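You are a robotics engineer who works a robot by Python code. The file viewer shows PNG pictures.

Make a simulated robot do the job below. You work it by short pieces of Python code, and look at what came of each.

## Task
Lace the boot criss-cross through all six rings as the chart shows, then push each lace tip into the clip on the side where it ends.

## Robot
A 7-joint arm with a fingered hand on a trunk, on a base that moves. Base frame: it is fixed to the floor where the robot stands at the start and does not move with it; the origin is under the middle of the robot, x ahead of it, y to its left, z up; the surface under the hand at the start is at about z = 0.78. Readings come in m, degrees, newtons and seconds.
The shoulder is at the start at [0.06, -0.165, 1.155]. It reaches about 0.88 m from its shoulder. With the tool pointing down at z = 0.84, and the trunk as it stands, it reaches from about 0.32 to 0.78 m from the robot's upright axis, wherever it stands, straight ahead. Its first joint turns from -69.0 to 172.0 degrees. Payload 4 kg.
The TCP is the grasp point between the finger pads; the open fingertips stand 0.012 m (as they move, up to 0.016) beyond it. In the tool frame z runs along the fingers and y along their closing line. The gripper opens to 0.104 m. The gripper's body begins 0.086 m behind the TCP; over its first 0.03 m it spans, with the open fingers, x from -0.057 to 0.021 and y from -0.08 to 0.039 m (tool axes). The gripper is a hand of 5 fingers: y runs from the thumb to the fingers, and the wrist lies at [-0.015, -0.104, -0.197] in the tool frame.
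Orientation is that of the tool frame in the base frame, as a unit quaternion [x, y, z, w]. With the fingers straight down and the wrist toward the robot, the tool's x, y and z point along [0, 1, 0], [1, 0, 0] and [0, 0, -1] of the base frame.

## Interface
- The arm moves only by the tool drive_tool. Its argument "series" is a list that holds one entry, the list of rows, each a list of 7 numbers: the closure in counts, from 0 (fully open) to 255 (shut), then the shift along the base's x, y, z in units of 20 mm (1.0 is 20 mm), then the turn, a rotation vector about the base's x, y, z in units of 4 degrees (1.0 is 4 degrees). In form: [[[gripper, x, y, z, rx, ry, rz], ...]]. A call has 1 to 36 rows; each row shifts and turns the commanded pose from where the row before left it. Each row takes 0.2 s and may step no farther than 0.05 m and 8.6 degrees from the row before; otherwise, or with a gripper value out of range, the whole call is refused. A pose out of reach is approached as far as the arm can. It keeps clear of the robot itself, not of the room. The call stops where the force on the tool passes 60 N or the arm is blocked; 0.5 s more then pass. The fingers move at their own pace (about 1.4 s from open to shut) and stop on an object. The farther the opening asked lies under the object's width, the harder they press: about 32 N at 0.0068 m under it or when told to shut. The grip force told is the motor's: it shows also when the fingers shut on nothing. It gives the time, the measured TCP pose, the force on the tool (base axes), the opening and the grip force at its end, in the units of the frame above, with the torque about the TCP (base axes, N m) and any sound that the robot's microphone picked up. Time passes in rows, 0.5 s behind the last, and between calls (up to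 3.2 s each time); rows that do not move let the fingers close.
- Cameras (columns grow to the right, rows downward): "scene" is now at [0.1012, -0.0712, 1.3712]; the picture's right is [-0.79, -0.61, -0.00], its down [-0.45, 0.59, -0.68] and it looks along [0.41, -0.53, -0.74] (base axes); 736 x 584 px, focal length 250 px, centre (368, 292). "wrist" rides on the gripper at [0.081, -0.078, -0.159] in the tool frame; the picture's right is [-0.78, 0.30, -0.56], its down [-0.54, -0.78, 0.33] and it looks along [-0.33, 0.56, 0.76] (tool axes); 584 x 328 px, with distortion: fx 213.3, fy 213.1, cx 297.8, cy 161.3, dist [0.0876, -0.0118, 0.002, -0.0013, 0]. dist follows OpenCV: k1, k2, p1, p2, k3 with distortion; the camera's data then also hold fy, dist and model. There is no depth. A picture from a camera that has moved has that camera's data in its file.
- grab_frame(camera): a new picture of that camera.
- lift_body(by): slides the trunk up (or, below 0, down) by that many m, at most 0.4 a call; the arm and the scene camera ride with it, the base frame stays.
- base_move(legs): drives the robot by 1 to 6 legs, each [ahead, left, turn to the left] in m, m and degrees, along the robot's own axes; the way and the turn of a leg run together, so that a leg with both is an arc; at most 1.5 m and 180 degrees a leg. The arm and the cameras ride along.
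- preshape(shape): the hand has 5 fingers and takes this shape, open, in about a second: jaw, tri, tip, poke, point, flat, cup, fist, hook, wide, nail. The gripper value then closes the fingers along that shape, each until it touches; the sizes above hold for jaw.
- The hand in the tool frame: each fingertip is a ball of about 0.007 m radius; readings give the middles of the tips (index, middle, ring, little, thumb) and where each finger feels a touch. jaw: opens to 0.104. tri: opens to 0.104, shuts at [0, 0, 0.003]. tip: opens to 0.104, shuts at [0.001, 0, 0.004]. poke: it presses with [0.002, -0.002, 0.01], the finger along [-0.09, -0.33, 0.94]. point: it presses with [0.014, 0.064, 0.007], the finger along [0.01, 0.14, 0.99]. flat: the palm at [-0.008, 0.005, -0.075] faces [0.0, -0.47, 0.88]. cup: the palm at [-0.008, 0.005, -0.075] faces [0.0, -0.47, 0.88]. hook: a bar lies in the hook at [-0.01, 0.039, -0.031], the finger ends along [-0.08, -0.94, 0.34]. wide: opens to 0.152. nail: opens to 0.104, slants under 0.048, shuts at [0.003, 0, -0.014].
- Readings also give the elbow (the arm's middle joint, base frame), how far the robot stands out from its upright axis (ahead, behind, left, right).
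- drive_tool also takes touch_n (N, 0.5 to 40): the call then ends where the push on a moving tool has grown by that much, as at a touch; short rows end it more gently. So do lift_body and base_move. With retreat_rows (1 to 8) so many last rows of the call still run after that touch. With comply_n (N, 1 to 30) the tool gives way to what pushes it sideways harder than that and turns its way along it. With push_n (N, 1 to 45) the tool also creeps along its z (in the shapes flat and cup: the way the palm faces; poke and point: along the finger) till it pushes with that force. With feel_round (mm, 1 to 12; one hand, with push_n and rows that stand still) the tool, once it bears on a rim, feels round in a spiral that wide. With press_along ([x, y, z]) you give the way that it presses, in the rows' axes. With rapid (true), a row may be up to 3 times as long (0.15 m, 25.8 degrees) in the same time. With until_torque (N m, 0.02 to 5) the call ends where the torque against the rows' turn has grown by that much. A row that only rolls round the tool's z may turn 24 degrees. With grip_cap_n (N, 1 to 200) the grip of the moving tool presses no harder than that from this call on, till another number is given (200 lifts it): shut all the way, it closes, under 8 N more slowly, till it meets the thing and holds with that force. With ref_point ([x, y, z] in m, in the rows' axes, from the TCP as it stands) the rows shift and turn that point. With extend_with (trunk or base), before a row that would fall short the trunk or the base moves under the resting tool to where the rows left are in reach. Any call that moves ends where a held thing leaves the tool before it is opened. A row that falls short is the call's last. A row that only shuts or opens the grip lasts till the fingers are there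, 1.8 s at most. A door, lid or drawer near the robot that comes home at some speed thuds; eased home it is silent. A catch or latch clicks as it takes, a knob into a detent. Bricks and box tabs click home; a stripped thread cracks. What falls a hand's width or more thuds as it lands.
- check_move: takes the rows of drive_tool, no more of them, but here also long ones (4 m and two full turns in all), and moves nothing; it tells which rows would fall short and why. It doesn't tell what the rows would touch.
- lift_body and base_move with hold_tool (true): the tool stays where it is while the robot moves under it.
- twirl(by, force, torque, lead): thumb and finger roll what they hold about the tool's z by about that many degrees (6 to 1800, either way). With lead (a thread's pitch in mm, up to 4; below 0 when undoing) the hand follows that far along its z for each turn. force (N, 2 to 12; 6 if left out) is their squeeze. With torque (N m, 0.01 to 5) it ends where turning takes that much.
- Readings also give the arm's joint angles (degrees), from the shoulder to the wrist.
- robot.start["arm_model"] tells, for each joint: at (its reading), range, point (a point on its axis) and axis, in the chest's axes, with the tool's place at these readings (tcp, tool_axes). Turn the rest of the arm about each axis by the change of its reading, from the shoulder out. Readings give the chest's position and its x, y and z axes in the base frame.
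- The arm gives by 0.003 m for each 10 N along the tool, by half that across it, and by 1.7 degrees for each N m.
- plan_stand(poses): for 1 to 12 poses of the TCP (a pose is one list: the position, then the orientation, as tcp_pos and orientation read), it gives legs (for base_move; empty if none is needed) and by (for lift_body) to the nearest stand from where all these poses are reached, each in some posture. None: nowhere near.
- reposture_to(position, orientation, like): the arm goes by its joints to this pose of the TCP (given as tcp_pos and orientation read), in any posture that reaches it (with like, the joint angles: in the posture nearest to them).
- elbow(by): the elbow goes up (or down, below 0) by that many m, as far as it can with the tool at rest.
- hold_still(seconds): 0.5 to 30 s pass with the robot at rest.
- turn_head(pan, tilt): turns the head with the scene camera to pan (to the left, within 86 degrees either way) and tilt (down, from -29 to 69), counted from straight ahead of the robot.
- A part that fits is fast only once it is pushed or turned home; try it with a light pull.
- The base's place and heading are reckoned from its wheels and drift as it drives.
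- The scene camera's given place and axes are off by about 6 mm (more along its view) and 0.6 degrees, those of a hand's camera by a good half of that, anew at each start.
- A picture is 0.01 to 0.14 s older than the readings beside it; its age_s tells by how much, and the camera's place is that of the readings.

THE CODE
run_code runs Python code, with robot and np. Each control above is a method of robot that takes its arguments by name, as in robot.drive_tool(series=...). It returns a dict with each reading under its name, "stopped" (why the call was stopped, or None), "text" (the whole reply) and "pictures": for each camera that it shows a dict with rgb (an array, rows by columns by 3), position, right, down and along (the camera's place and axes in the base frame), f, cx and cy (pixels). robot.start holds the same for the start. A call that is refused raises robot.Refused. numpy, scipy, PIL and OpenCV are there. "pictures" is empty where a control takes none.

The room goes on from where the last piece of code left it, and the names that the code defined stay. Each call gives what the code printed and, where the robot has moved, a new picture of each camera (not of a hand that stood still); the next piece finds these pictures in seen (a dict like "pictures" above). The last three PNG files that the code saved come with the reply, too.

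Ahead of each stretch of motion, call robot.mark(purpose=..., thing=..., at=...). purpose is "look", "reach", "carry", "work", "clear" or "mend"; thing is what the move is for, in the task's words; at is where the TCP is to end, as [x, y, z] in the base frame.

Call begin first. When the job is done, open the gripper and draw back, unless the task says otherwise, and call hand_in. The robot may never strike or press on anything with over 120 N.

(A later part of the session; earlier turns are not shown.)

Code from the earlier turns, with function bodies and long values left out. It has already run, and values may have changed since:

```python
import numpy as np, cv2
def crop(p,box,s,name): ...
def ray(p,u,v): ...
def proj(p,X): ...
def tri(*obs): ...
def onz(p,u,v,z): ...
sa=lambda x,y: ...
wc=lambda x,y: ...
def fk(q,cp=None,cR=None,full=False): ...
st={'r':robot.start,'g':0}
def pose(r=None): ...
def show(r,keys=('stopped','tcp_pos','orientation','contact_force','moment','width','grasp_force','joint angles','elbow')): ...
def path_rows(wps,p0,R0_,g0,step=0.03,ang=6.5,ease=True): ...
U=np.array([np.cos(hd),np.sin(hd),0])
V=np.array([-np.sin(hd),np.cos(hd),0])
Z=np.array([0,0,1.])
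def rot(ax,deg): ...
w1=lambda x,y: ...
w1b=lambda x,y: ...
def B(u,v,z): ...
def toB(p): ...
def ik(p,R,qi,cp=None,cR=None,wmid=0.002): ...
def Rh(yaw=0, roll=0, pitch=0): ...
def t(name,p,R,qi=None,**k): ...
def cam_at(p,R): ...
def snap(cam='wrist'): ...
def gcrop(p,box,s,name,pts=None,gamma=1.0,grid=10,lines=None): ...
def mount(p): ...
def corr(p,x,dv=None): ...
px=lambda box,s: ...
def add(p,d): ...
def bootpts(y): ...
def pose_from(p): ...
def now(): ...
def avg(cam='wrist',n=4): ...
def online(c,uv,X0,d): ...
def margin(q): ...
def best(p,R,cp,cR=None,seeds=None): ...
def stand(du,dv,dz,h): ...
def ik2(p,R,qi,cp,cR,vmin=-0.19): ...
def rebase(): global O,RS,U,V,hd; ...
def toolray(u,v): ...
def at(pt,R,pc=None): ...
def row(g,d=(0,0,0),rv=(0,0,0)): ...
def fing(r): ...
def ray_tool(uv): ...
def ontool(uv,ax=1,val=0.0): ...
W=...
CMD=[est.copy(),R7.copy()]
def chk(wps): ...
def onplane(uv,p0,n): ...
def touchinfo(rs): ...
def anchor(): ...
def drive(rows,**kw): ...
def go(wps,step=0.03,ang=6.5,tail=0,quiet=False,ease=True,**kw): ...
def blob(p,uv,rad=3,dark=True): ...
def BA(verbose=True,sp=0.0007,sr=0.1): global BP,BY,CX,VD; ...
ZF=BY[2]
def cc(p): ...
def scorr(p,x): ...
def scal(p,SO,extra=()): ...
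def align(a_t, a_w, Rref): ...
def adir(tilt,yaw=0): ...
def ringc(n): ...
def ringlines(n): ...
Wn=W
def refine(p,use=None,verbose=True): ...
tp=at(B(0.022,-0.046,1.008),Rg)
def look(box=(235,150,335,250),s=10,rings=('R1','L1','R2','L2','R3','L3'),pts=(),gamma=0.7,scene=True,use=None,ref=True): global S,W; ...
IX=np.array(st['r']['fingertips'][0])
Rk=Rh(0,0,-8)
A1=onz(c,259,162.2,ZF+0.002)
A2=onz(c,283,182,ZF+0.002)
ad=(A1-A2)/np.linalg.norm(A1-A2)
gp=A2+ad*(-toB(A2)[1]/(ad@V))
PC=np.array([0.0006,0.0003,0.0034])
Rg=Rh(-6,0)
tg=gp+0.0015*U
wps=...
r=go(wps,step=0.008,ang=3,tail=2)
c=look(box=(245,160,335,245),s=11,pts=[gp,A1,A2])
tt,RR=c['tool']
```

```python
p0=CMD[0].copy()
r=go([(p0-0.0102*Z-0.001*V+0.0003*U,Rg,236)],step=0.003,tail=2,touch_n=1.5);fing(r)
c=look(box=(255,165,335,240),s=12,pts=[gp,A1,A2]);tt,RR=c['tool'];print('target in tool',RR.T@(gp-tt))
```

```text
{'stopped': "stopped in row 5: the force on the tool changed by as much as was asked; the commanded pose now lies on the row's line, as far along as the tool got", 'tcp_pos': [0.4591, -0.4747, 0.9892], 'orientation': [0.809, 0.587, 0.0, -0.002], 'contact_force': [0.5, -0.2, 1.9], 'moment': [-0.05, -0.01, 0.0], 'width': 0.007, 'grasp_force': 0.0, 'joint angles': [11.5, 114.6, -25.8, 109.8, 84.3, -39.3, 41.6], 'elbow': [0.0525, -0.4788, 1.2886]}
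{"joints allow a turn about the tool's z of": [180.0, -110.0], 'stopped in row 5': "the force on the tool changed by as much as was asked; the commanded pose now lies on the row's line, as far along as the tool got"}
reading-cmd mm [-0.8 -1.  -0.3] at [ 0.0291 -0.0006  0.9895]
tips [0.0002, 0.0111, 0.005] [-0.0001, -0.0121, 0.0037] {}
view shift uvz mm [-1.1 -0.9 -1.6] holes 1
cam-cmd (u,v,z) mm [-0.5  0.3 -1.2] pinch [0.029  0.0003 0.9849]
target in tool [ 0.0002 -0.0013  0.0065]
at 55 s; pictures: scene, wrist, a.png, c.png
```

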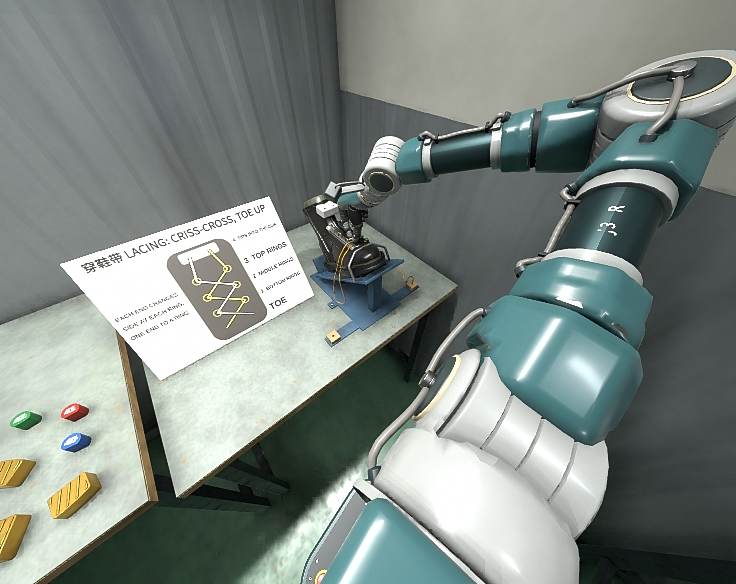

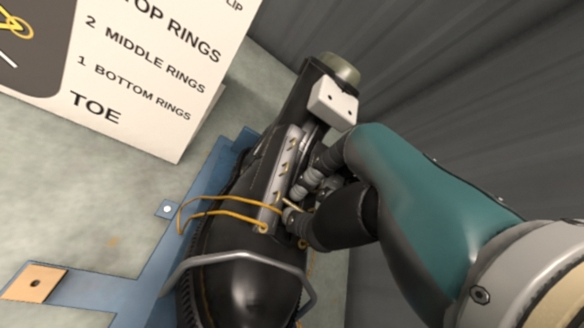

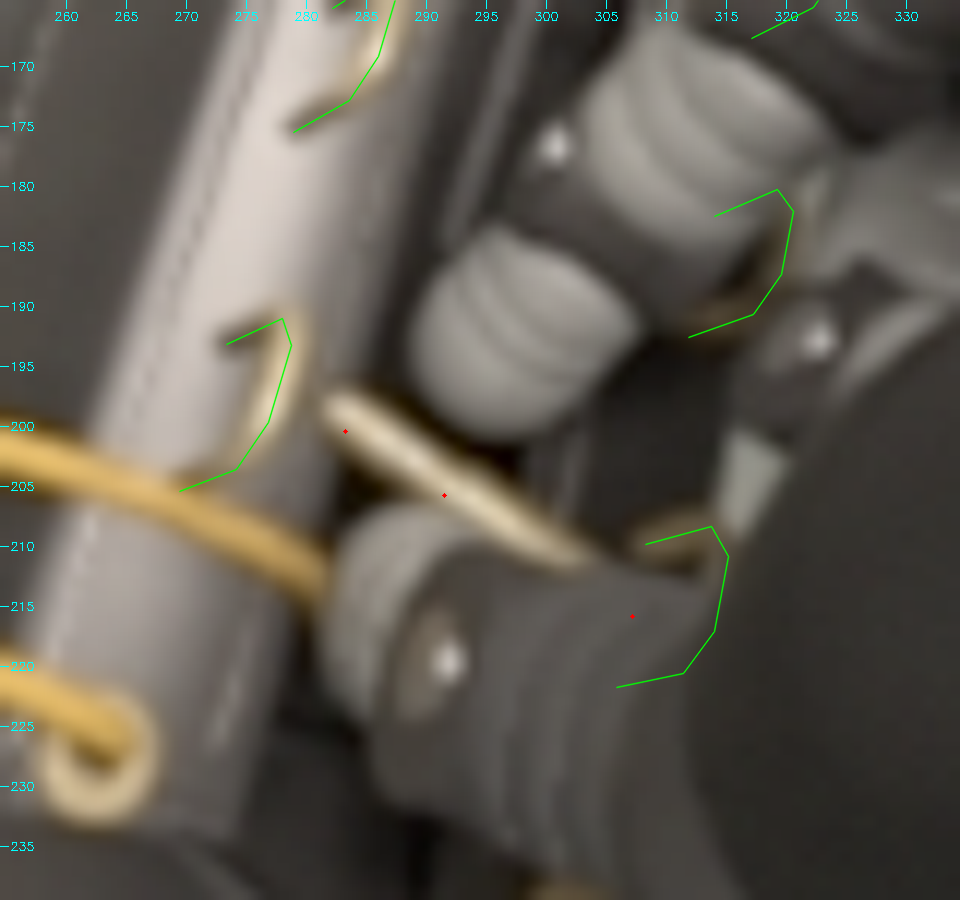

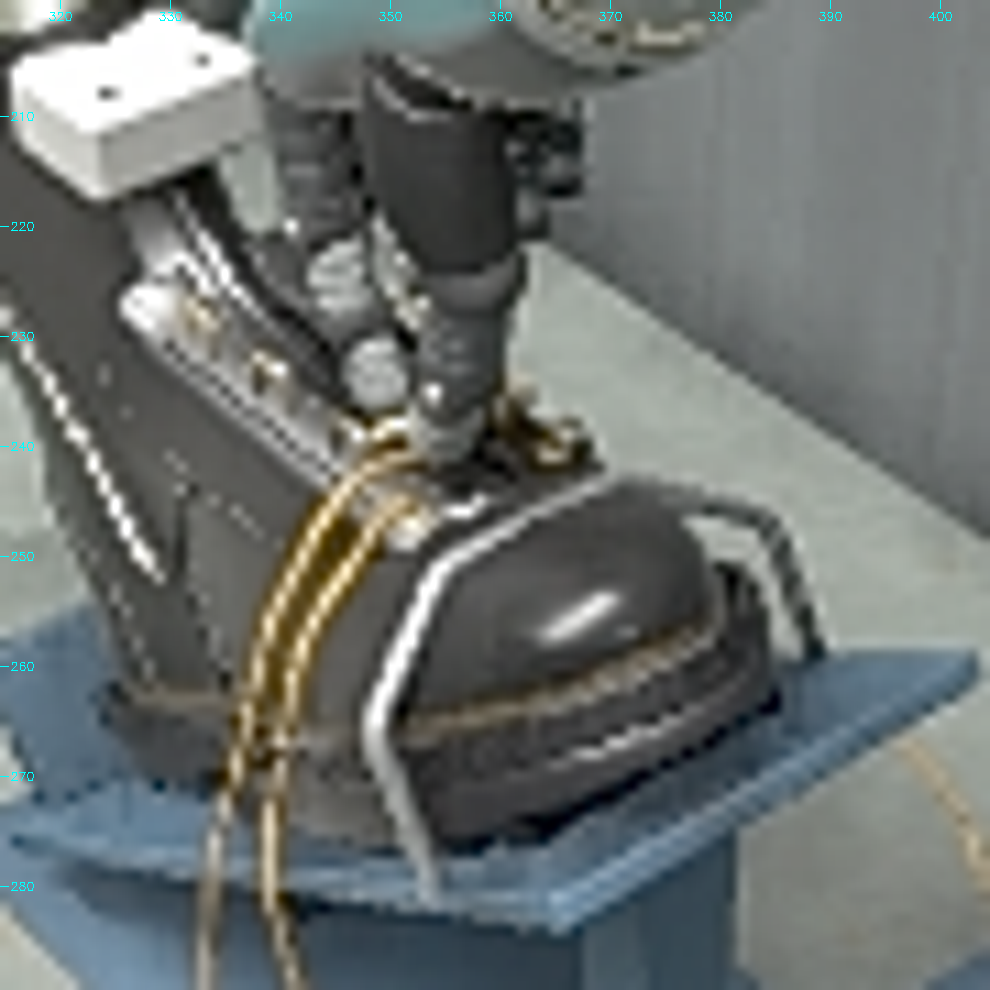

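```python
TH=np.array([0,-0.012,0.0033]);thw=CMD[0]+CMD[1]@TH
Rg2=rot(CMD[1][:,0],10)@CMD[1];print('y axis',Rg2[:,1]@Z)
if Rg2[:,1]@Z>0: Rg2=rot(CMD[1][:,0],-10)@CMD[1]
r=go([(at(thw+0.0004*Z,Rg2,TH),Rg2,236)],step=0.003,ang=2.5,tail=3);fing(r)
c=look(box=(255,165,335,240),s=12,pts=[gp,A1,A2],scene=False);tt,RR=c['tool'];print('target in tool',RR.T@(gp-tt))
```

```text
y axis -0.17636559784538908
{'stopped': None, 'tcp_pos': [0.46, -0.4756, 0.9875], 'orientation': [0.808, 0.583, -0.05, -0.071], 'contact_force': [0.1, -1.1, 0.4], 'moment': [0.01, 0.05, -0.02], 'width': 0.0075, 'grasp_force': 0.0, 'joint angles': [1.7, 111.4, -12.7, 102.4, 94.5, -51.6, 32.3], 'elbow': [0.077, -0.4819, 1.2759]}
{'mean force': [0.39, -0.6, 1.16], "joints allow a turn about the tool's z of": [180.0, -130.0]}
reading-cmd mm [-0.3 -1.8 -0.3] at [ 0.0295 -0.0006  0.9878]
tips [0.0002, 0.0111, 0.005] [-0.0001, -0.0121, 0.0037] {}
view shift uvz mm [-0.5 -1.1 -0.4] holes 2
cam-cmd (u,v,z) mm [-1.3 -0.3 -1.7] pinch [ 0.028  -0.0002  0.9827]
target in tool [ 0.0007 -0.0002  0.0044]
at 58 s; pictures: scene, wrist, a.png
```

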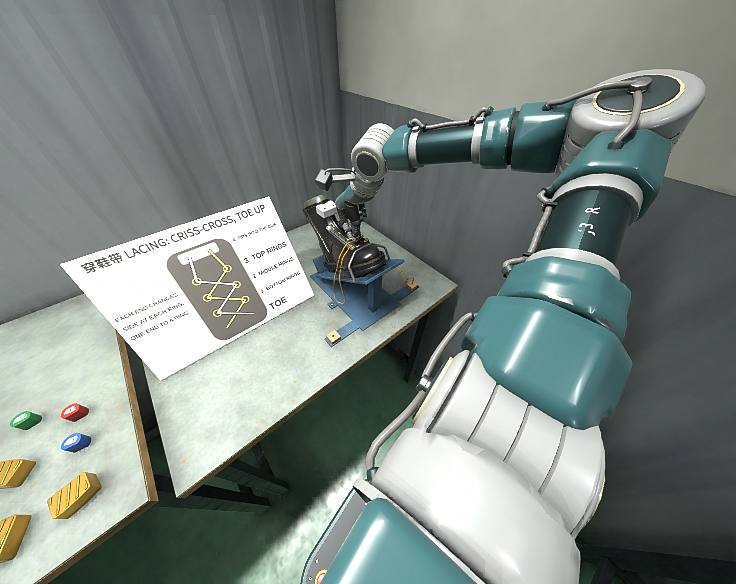

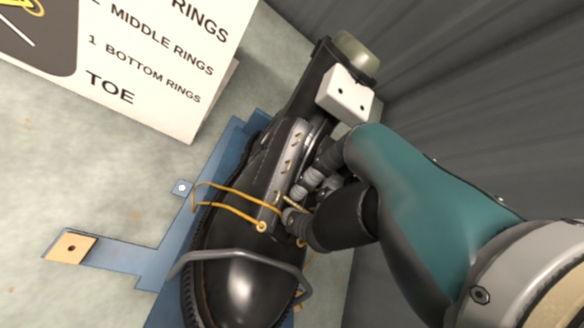

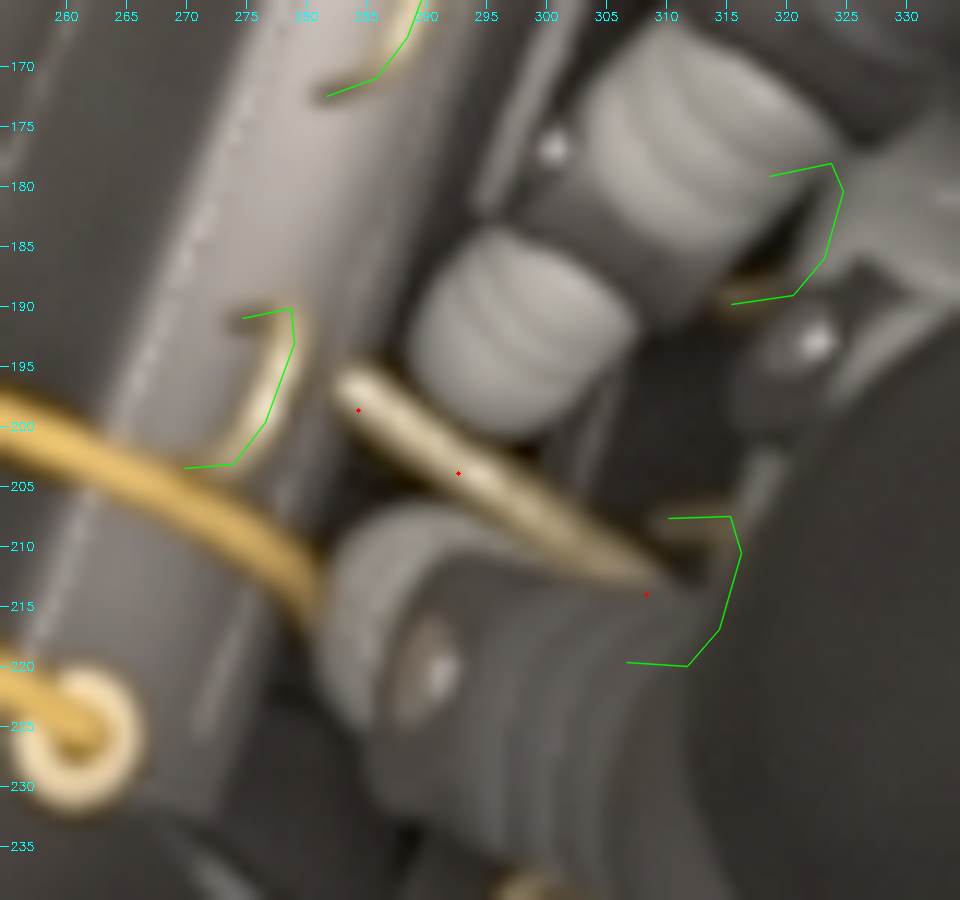

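```python
r=drive([row(255),row(255),row(255)],grip_cap_n=3);show(r);fing(r)
c=look(box=(255,165,335,240),s=12,scene=False)
```

```text
{'stopped': None, 'tcp_pos': [0.4604, -0.475, 0.9881], 'orientation': [0.808, 0.583, -0.049, -0.07], 'contact_force': [1.9, -1.1, 3.9], 'moment': [0.01, 0.04, -0.01], 'width': 0.0, 'grasp_force': 2.8, 'joint angles': [1.7, 111.4, -12.6, 102.3, 94.5, -51.6, 32.3], 'elbow': [0.077, -0.4819, 1.2759]}
{'mean force': [0.33, -0.1, 2.37], 'touch': [[0.0004, -0.0008, 0.0061], None, None, None, [-0.0008, -0.005, 0.0055]], "joints allow a turn about the tool's z of": [180.0, -130.0]}
tips [0.0022, 0.0028, 0.0037] [-0.001, -0.0114, 0.0042] {'touch': [[0.0004, -0.0008, 0.0061], None, None, None, [-0.0008, -0.005, 0.0055]]}
view shift uvz mm [-0.4  0.9 -1.2] holes 2
cam-cmd (u,v,z) mm [-0.7 -0.  -0.8] pinch [ 0.0285 -0.      0.9836]
at 60 s; pictures: scene, wrist, a.png
```

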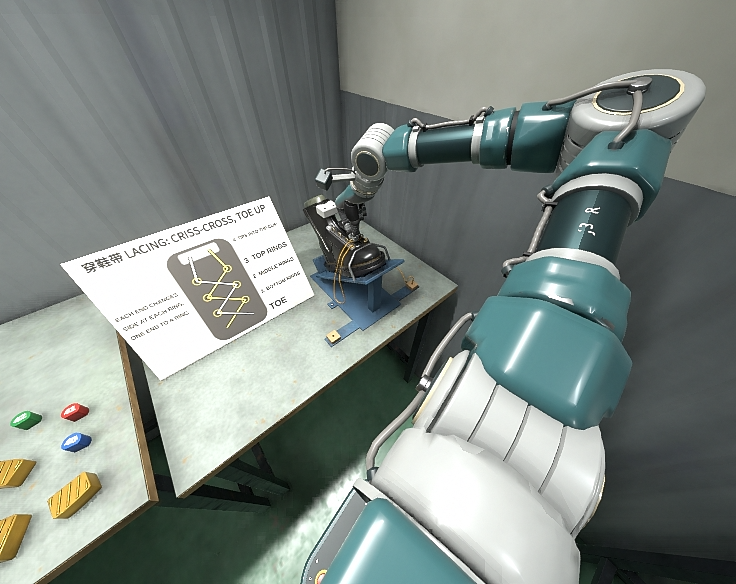

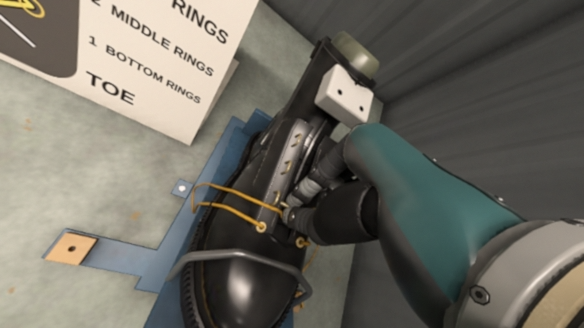

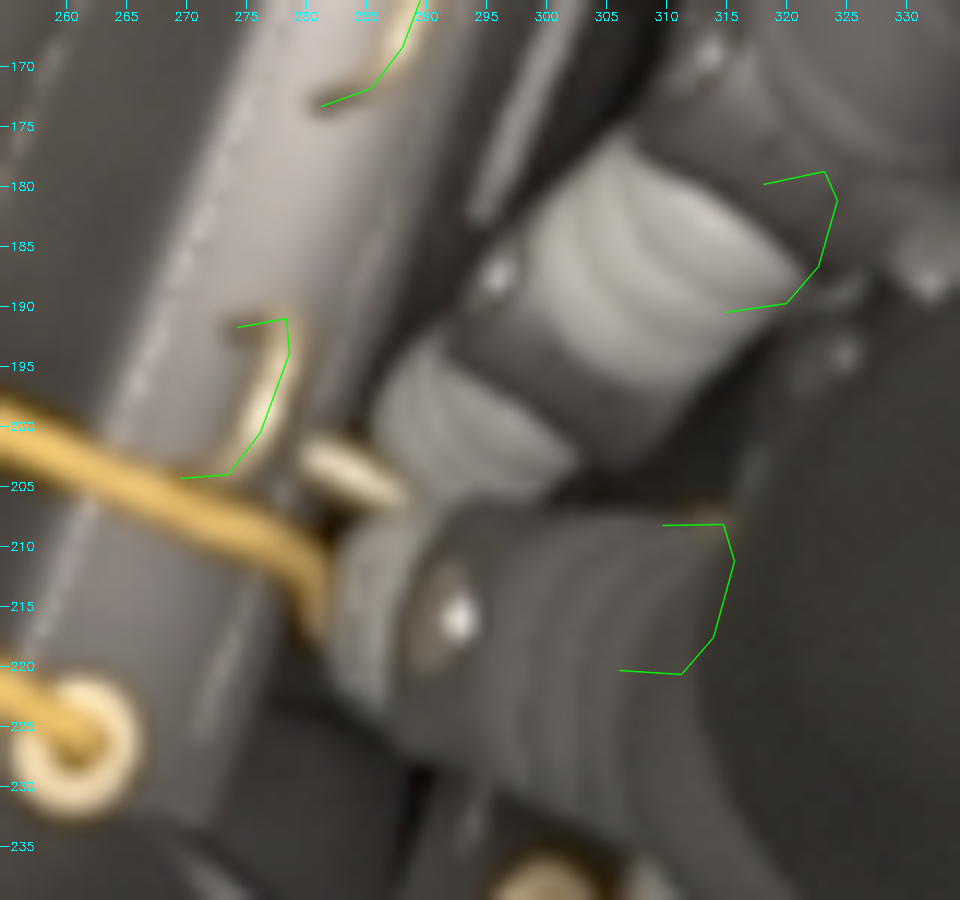

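```python
p0=CMD[0].copy()
robot.mark(purpose='work',thing='pull the left lace through the bottom right ring',at=list(p0+0.005*Z))
r=go([(p0+0.005*Z,Rg2,255)],step=0.002,tail=2);fing(r)
c=look(box=(255,165,335,240),s=12,scene=False)
```

```text
{'stopped': None, 'tcp_pos': [0.4609, -0.4735, 0.9924], 'orientation': [0.808, 0.583, -0.05, -0.071], 'contact_force': [-0.1, -0.2, 1.8], 'moment': [-0.02, 0.03, 0.01], 'width': 0.0, 'grasp_force': 3.1, 'joint angles': [1.8, 111.6, -12.1, 102.3, 94.9, -52.2, 32.1], 'elbow': [0.0778, -0.4816, 1.2776]}
{'mean force': [-0.05, 0.35, 1.49], "joints allow a turn about the tool's z of": [170.0, -130.0]}
reading-cmd mm [ 0.6  0.3 -0.4] at [ 0.0295 -0.0006  0.9928]
tips [0.0027, -0.0008, 0.0019] [-0.0012, -0.0083, 0.0043] {}
view shift uvz mm [-0.9 -0.1 -1.6] holes 2
cam-cmd (u,v,z) mm [-0.5  0.2 -2.4] pinch [0.0288 0.0003 0.987 ]
at 62 s; pictures: scene, wrist, a.png
```

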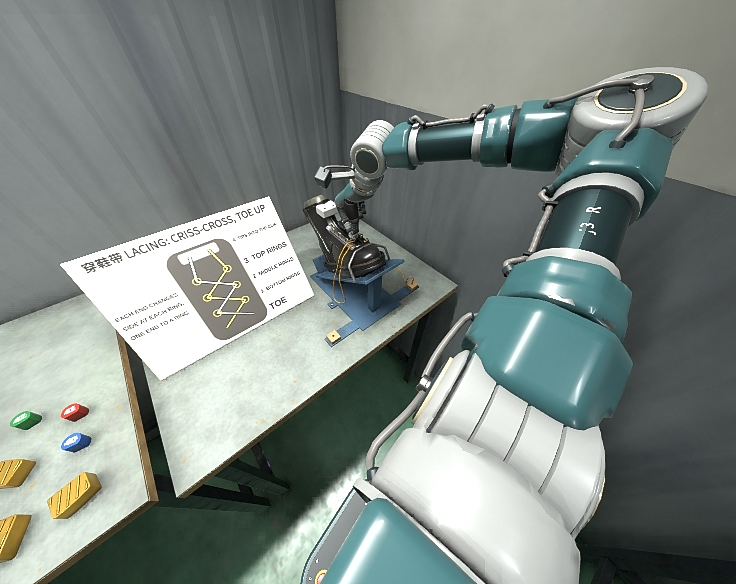

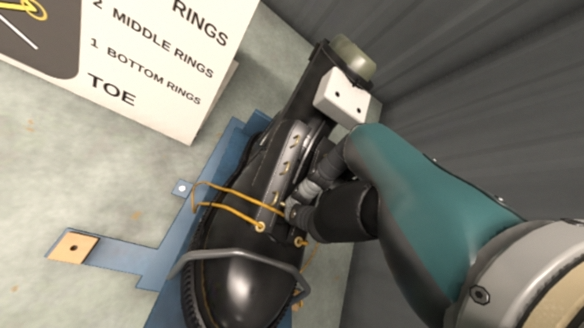

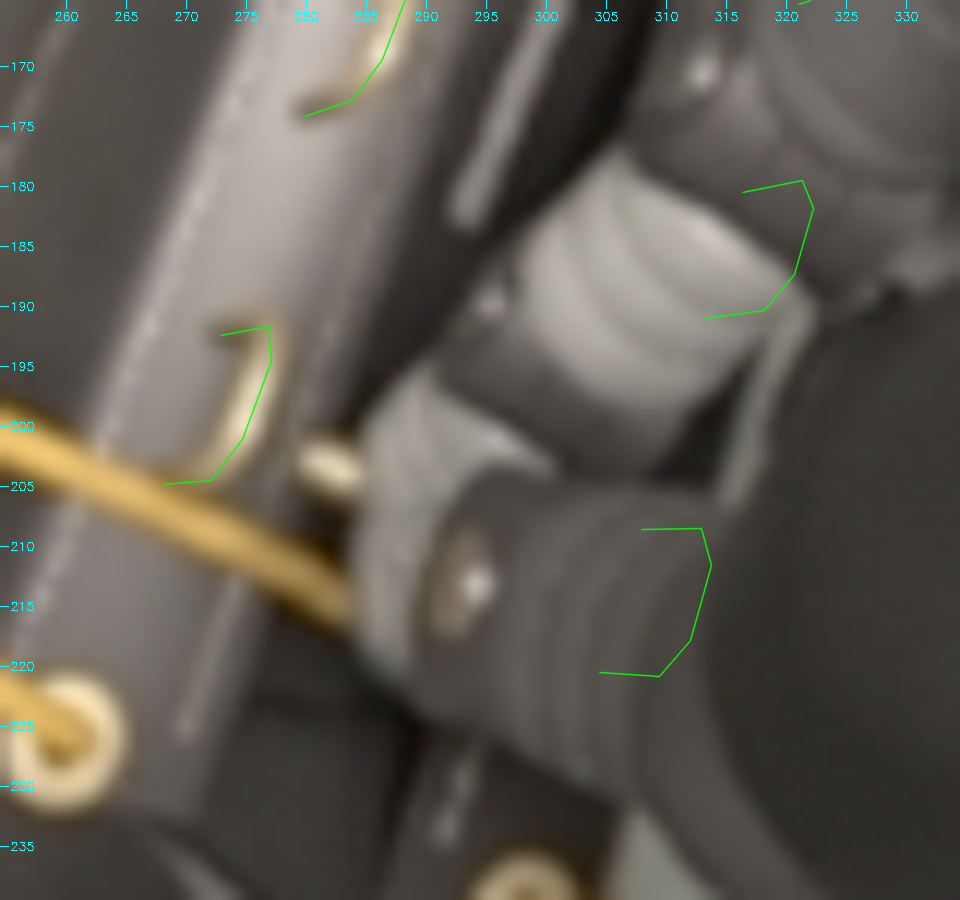

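```python
robot.mark(purpose='mend',thing='left lace tip',at=list(CMD[0]+0.002*Z))
p0=CMD[0].copy();Rg3=Rh(-2,0,-10)
r=go([(p0+0.002*Z+0.001*U,Rg3,232)],step=0.002,ang=2,tail=3);fing(r)
c=look(box=(255,165,335,240),s=12,scene=True)
```

```text
{'stopped': None, 'tcp_pos': [0.4607, -0.4741, 0.9948], 'orientation': [0.79, 0.607, -0.053, -0.069], 'contact_force': [0.5, 0.1, -0.4], 'moment': [-0.02, -0.03, 0.0], 'width': 0.0067, 'grasp_force': 0.0, 'joint angles': [2.6, 110.6, -11.9, 101.6, 96.4, -52.8, 27.1], 'elbow': [0.075, -0.4886, 1.2721]}
{'mean force': [0.13, 0.22, 0.42], "joints allow a turn about the tool's z of": [180.0, -130.0]}
reading-cmd mm [-0.6 -0.1 -0. ] at [ 0.0305 -0.0006  0.9948]
tips [0.0005, 0.0115, 0.0038] [0.0001, -0.0127, 0.0028] {}
view shift uvz mm [ 0.3  0.3 -0.7] holes 2
cam-cmd (u,v,z) mm [-1.9  1.  -0.8] pinch [0.0283 0.001  0.9906]
at 64 s; pictures: scene, wrist, a.png, c.png
```

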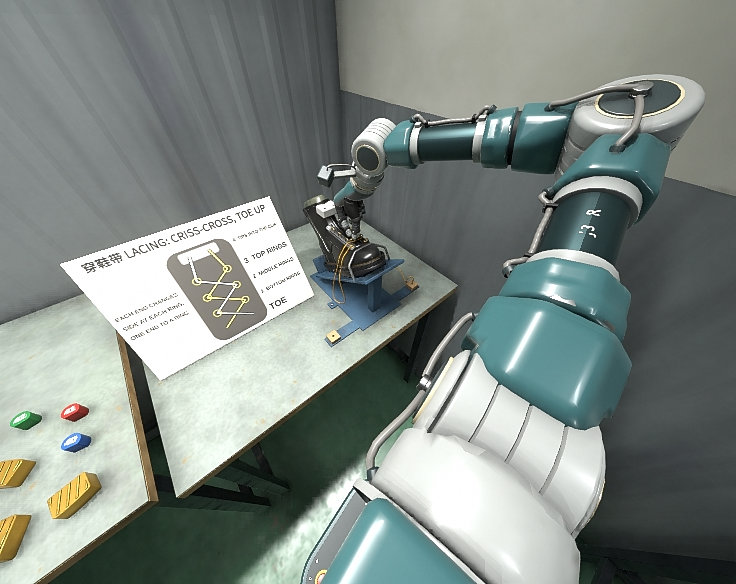

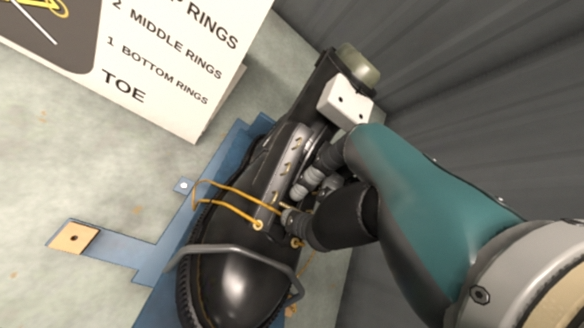

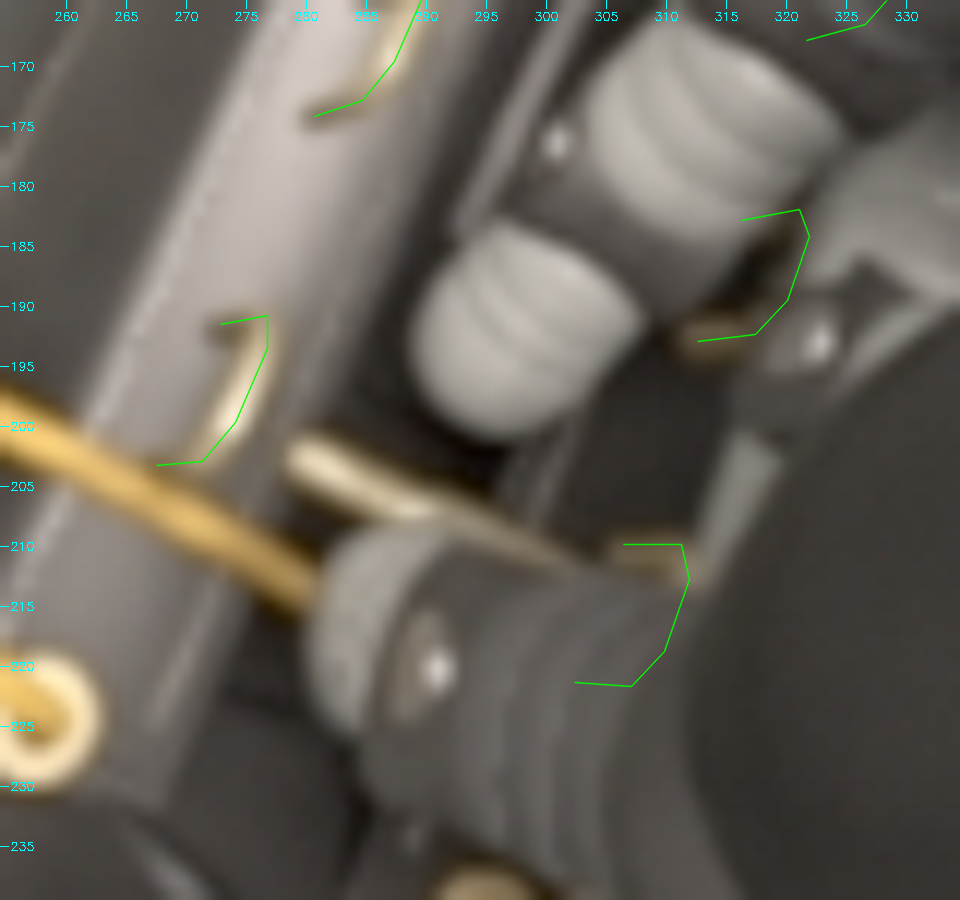

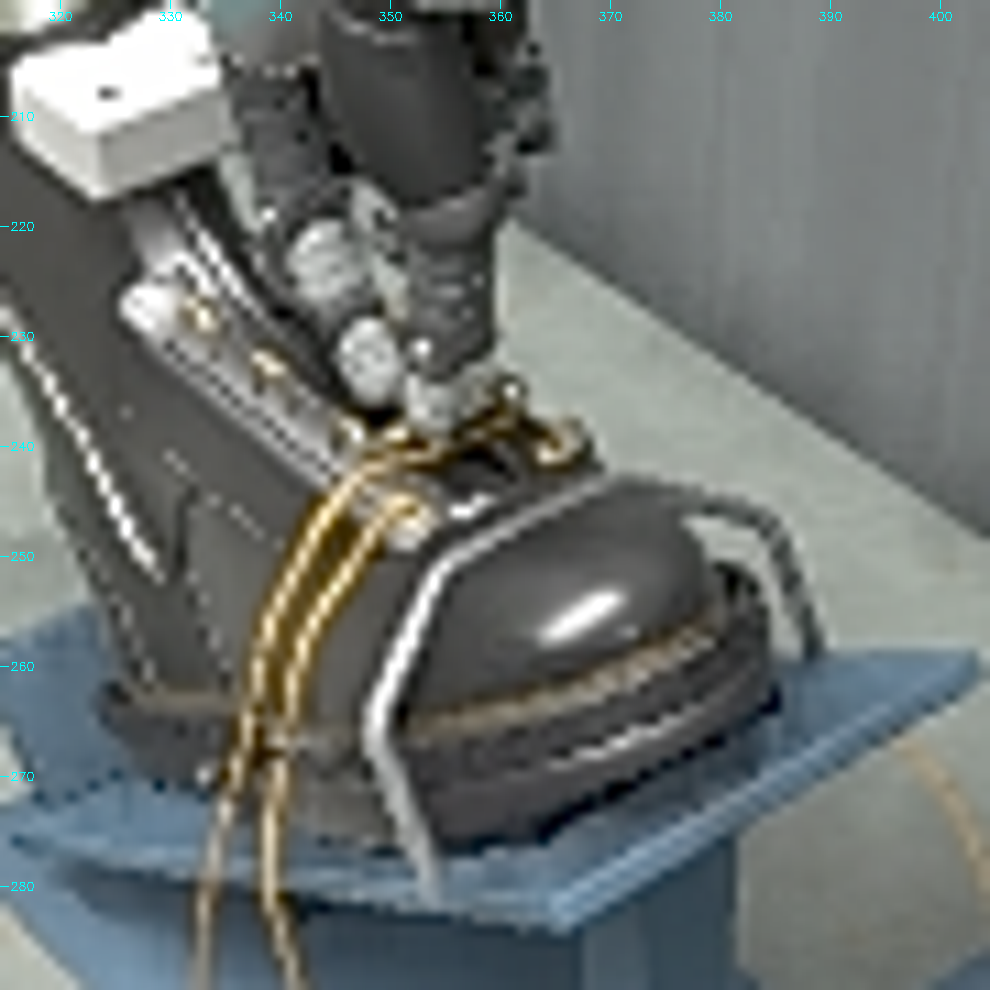

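```python
tt,RR=c['tool']
print('front',toB(onz(c,278.7,202,ZF+0.002)),'mid',toB(onz(c,288,206.2,ZF+0.002)),'strand',toB(onz(c,279.5,213.3,ZF+0.0015)))
TH=np.array([0,-0.0123,0.0031]);IX=np.array([0.0005,0.0113,0.0043])
print('thumb',toB(tt+RR@TH)-[0,0,ZF],'index',toB(tt+RR@IX)-[0,0,ZF])
off=tt-CMD[0];off=np.array([off@U,off@V,off@Z]);print(off)
off=-0.0010*U+0.0005*V-0.0012*Z     # typical actual minus command here
Rg4=Rh(-1,0,-13)
w=lambda u,z:(at(B(u,0.0,ZF+z),Rg4,TH)-off,Rg4,232)
r=go([w(0.0165,0.0062),w(0.0205,0.0045),w(0.0235,0.0030)],step=0.0016,ang=2,tail=3,touch_n=3);fing(r)
c=look(box=(255,165,335,240),s=12,scene=False);tt,RR=c['tool']
print('thumb',toB(tt+RR@TH)-[0,0,ZF],'index',toB(tt+RR@IX)-[0,0,ZF])
```

```text
front [0.0251 0.0112 0.9818] mid [0.0257 0.001  0.9818] strand [0.0165 0.006  0.9813]
thumb [0.016  0.0009 0.0132] index [0.039  0.0005 0.008 ]
[-0.0019  0.001  -0.0008]
{'stopped': None, 'tcp_pos': [0.4673, -0.4759, 0.984], 'orientation': [0.783, 0.612, -0.073, -0.087], 'contact_force': [-0.9, 0.4, 1.0], 'moment': [0.0, 0.07, -0.02], 'width': 0.0101, 'grasp_force': 0.0, 'joint angles': [-6.3, 110.0, -4.1, 97.7, 98.4, -54.9, 24.1], 'elbow': [0.0901, -0.4849, 1.2668]}
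{'mean force': [-0.5, 0.82, 1.22], "joints allow a turn about the tool's z of": [160.0, -110.0]}
reading-cmd mm [-0.5 -0.3 -0.3] at [ 0.0372 -0.0007  0.9843]
tips [0.0011, 0.0123, 0.0034] [-0.0003, -0.0117, 0.0032] {}
view shift uvz mm [ 0.3  0.7 -1.8] holes 2
cam-cmd (u,v,z) mm [-0.1 -0.1 -0.7] pinch [ 0.0366 -0.0002  0.9802]
thumb [ 0.0244 -0.0005  0.0035] index [ 0.0471 -0.0006 -0.0029]
at 67 s; pictures: scene, wrist, a.png
```

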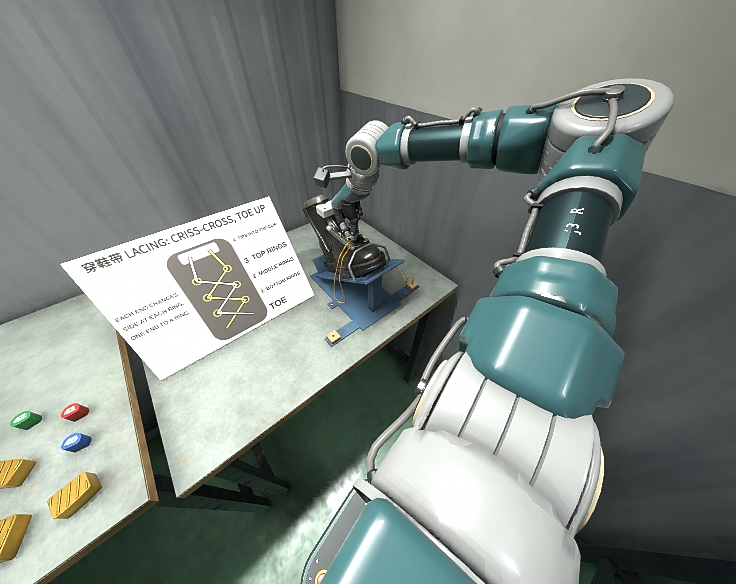

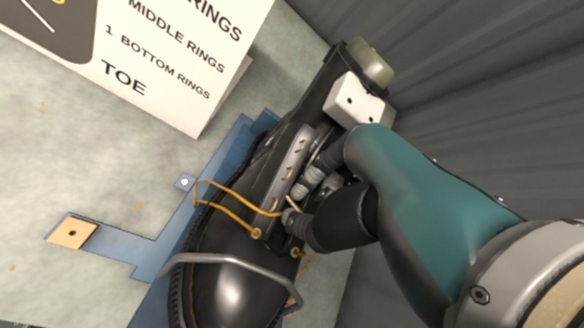

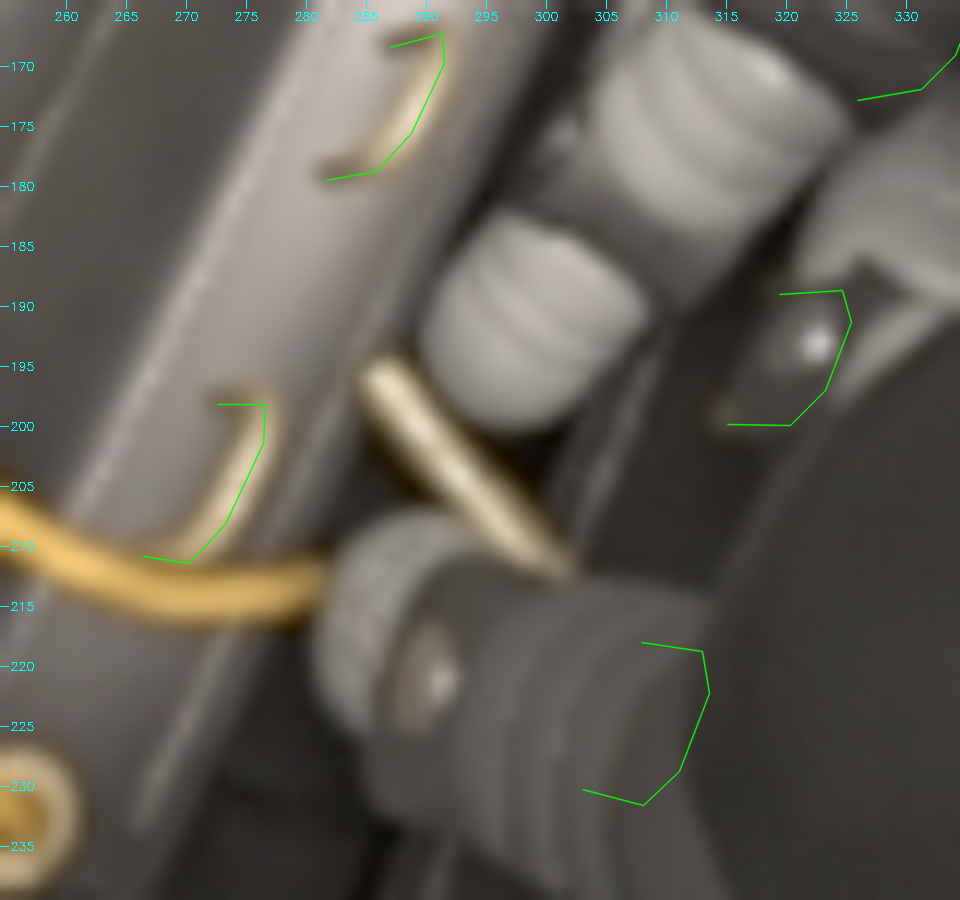

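```python
a1=onz(c,285.6,194.7,ZF+0.002);a2=onz(c,298,209.5,ZF+0.002);print(toB(a1),toB(a2),RR.T@(a1-tt),RR.T@(a2-tt))
d=0.0007*Z-0.002*U
r=drive([row(232,d*0.5),row(232,d*0.5),row(255),row(255),row(255)],grip_cap_n=3);show(r);fing(r)
c=look(box=(255,165,335,240),s=12,scene=False);tt,RR=c['tool']
```

```text
[0.0394 0.011  0.9818] [ 0.0334 -0.006   0.9818] [0.0119 0.0023 0.0012] [-0.0053 -0.003   0.0026]
{'stopped': None, 'tcp_pos': [0.4644, -0.476, 0.9864], 'orientation': [0.783, 0.612, -0.073, -0.087], 'contact_force': [0.0, 0.6, 3.8], 'moment': [0.01, 0.06, 0.0], 'width': 0.0, 'grasp_force': 3.2, 'joint angles': [-5.4, 109.9, -4.8, 98.1, 98.2, -55.1, 24.3], 'elbow': [0.0882, -0.4854, 1.2674]}
{'mean force': [-0.24, 0.78, 3.05], 'touch': [[0.002, 0.0024, 0.003], None, None, None, [-0.0008, -0.0044, 0.0037]], "joints allow a turn about the tool's z of": [160.0, -110.0]}
tips [0.0004, 0.0076, 0.0041] [-0.0002, -0.0089, 0.0046] {'touch': [[0.002, 0.0024, 0.003], None, None, None, [-0.0008, -0.0044, 0.0037]]}
view shift uvz mm [ 0.4  1.3 -1.2] holes 0
cam-cmd (u,v,z) mm [-0.4  0.8  0.7] pinch [0.0343 0.0006 0.9823]
at 69 s; pictures: scene, wrist, a.png
```

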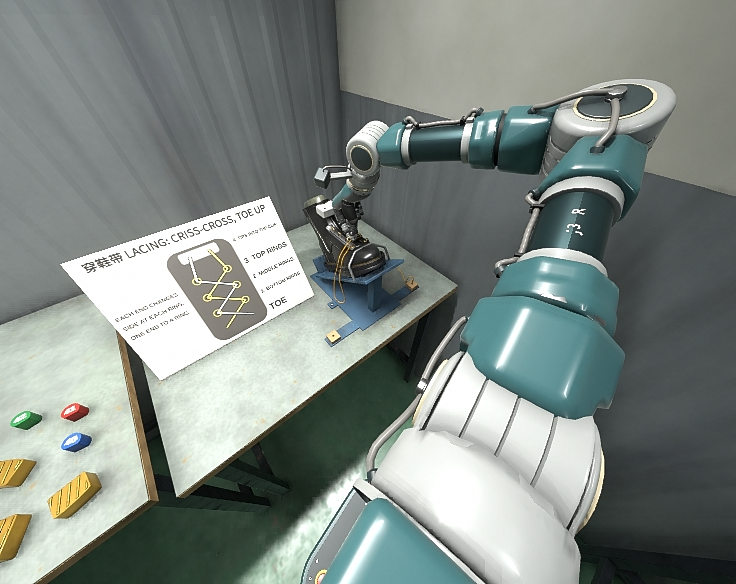

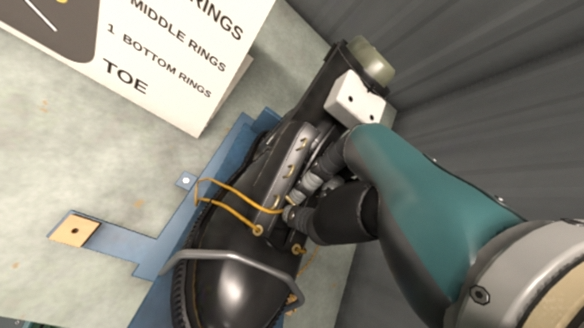

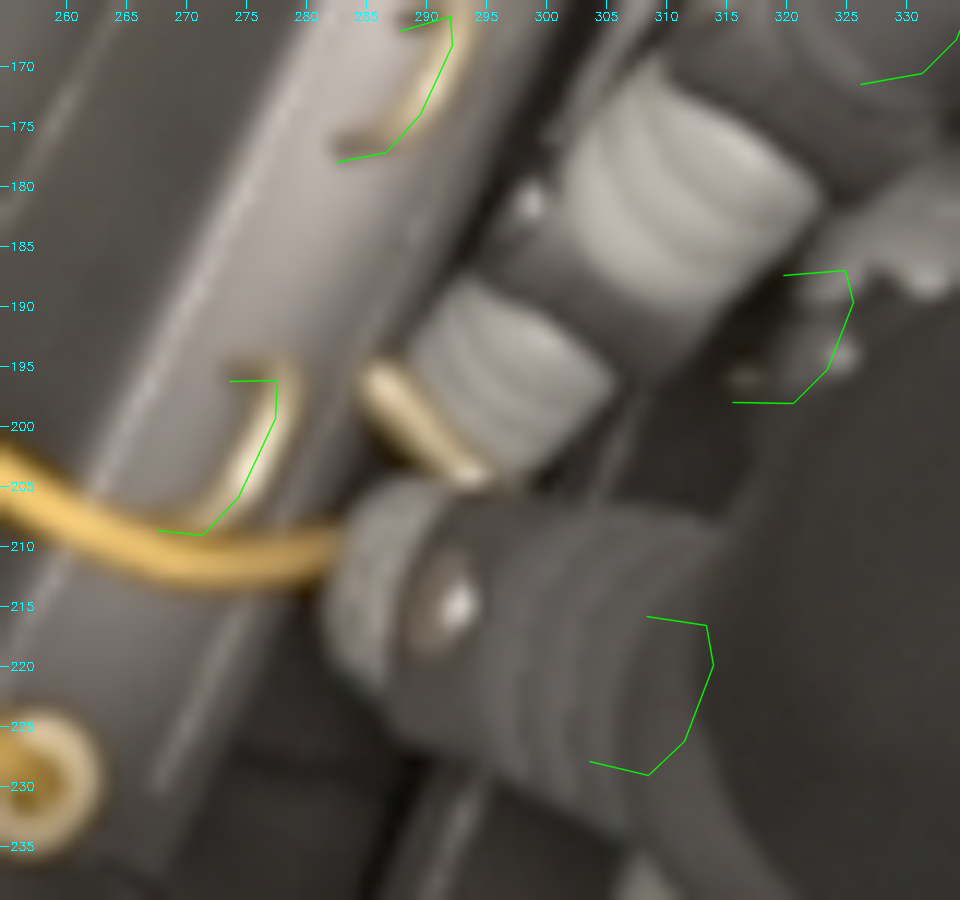

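```python
p0=CMD[0].copy()
robot.mark(purpose='work',thing='pull the left lace through the bottom right ring',at=list(p0+0.006*Z))
r=go([(p0+0.006*Z,Rg4,255)],step=0.002,tail=2);fing(r)
c=look(box=(255,165,335,240),s=12,scene=False)
```

```text
{'stopped': None, 'tcp_pos': [0.4648, -0.4764, 0.9896], 'orientation': [0.783, 0.612, -0.073, -0.087], 'contact_force': [-0.2, 0.7, -0.3], 'moment': [-0.01, 0.0, -0.01], 'width': 0.0, 'grasp_force': 3.0, 'joint angles': [-4.6, 110.1, -4.9, 98.1, 98.5, -55.7, 24.0], 'elbow': [0.0888, -0.4867, 1.2677]}
{'mean force': [-0.29, 0.35, -0.95], 'touch': [[0.0004, 0.0016, 0.0026], None, None, None, [-0.0013, -0.0033, 0.0024]], "joints allow a turn about the tool's z of": [160.0, -110.0]}
reading-cmd mm [-1.1 -1.2 -1.4] at [ 0.0352 -0.0007  0.991 ]
tips [0.0004, 0.0076, 0.0041] [-0.0002, -0.0089, 0.0046] {'touch': [[0.0004, 0.0016, 0.0026], None, None, None, [-0.0013, -0.0033, 0.0024]]}
view shift uvz mm [-0.4 -0.1 -0.7] holes 2
cam-cmd (u,v,z) mm [-1.  -0.2 -2.2] pinch [ 0.0337 -0.0003  0.9854]
at 70 s; pictures: scene, wrist, a.png
```

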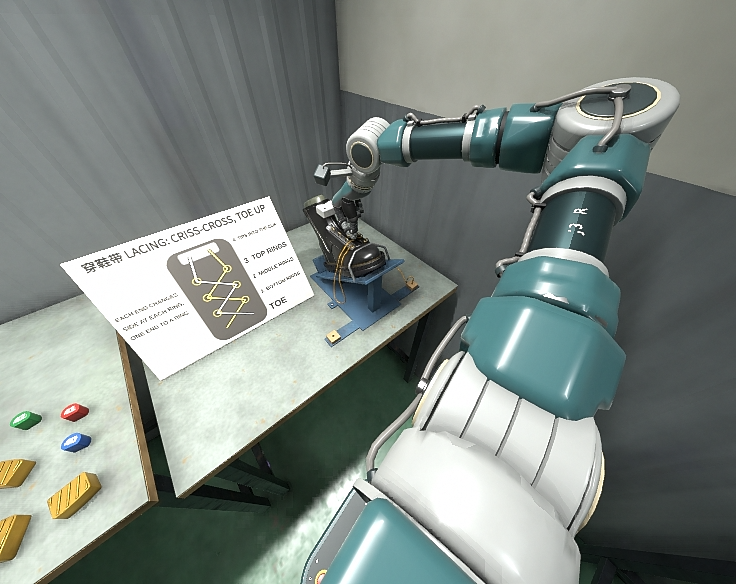

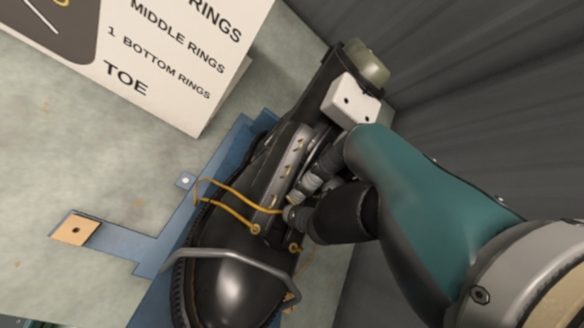

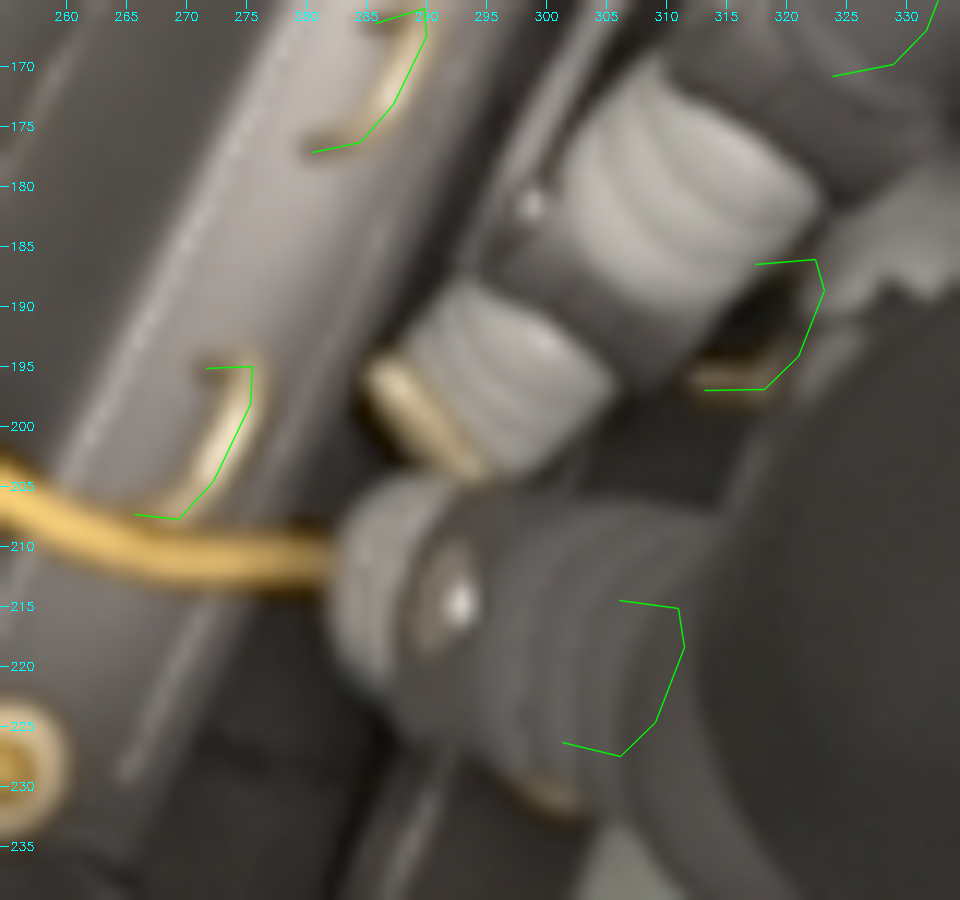

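```python
p0=CMD[0].copy();R1c=ringc('R1')+0.005*Z
dirp=0.10*U+0.76*V+0.64*Z;dirp/=np.linalg.norm(dirp)
Rq=Rh(-3,20,-5)
wps=[(p0+0.003*V+0.001*U+0.003*Z,Rg4,255),(p0+0.007*V+0.002*U+0.011*Z,Rg4,255),(p0+0.014*V+0.003*U+0.024*Z,Rh(-2,4,-11),255)]
robot.mark(purpose='work',thing='pull the left lace through the bottom right ring',at=list(at(R1c+0.15*dirp,Rq)))
rows=path_rows(wps,CMD[0],CMD[1],255,0.005,4,False)+path_rows([(at(R1c+0.15*dirp,Rq),Rq,255)],wps[-1][0],wps[-1][1],255,0.012,4,True)
r=drive(rows,grip_cap_n=4);show(r);fing(r)
def look2(wbox=None,ws=6):
    global W,S
    W=avg();S=avg('scene',6);c=corr(W,CX)
    uv=proj(c,B(0.04,0,ZF))[0].astype(int)
    box=wbox or (max(uv[0]-80,0),max(uv[1]-70,0),min(uv[0]+80,584),min(uv[1]+70,328))
    gcrop(W,box,ws,'a.png',gamma=0.7);gcrop(S,(290,190,420,330),7,'c.png',gamma=0.7)
    return c
c=look2()
```

```text
{'stopped': None, 'tcp_pos': [0.4902, -0.3852, 1.084], 'orientation': [0.78, 0.599, 0.112, -0.141], 'contact_force': [0.0, 0.3, 0.1], 'moment': [-0.03, 0.01, 0.01], 'width': 0.0, 'grasp_force': 2.8, 'joint angles': [8.1, 107.5, -2.2, 104.0, 108.2, -54.6, 34.2], 'elbow': [0.0642, -0.492, 1.2604]}
{'touch': [[-0.0009, 0.0018, 0.0036], None, None, None, [-0.0014, -0.0018, 0.0029]], "joints allow a turn about the tool's z of": [150.0, -130.0]}
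tips [0.0004, 0.0076, 0.0041] [-0.0001, -0.0075, 0.0024] {'touch': [[-0.0009, 0.0018, 0.0036], None, None, None, [-0.0014, -0.0018, 0.0029]]}
at 74 s; pictures: scene, wrist, a.png, c.png
```

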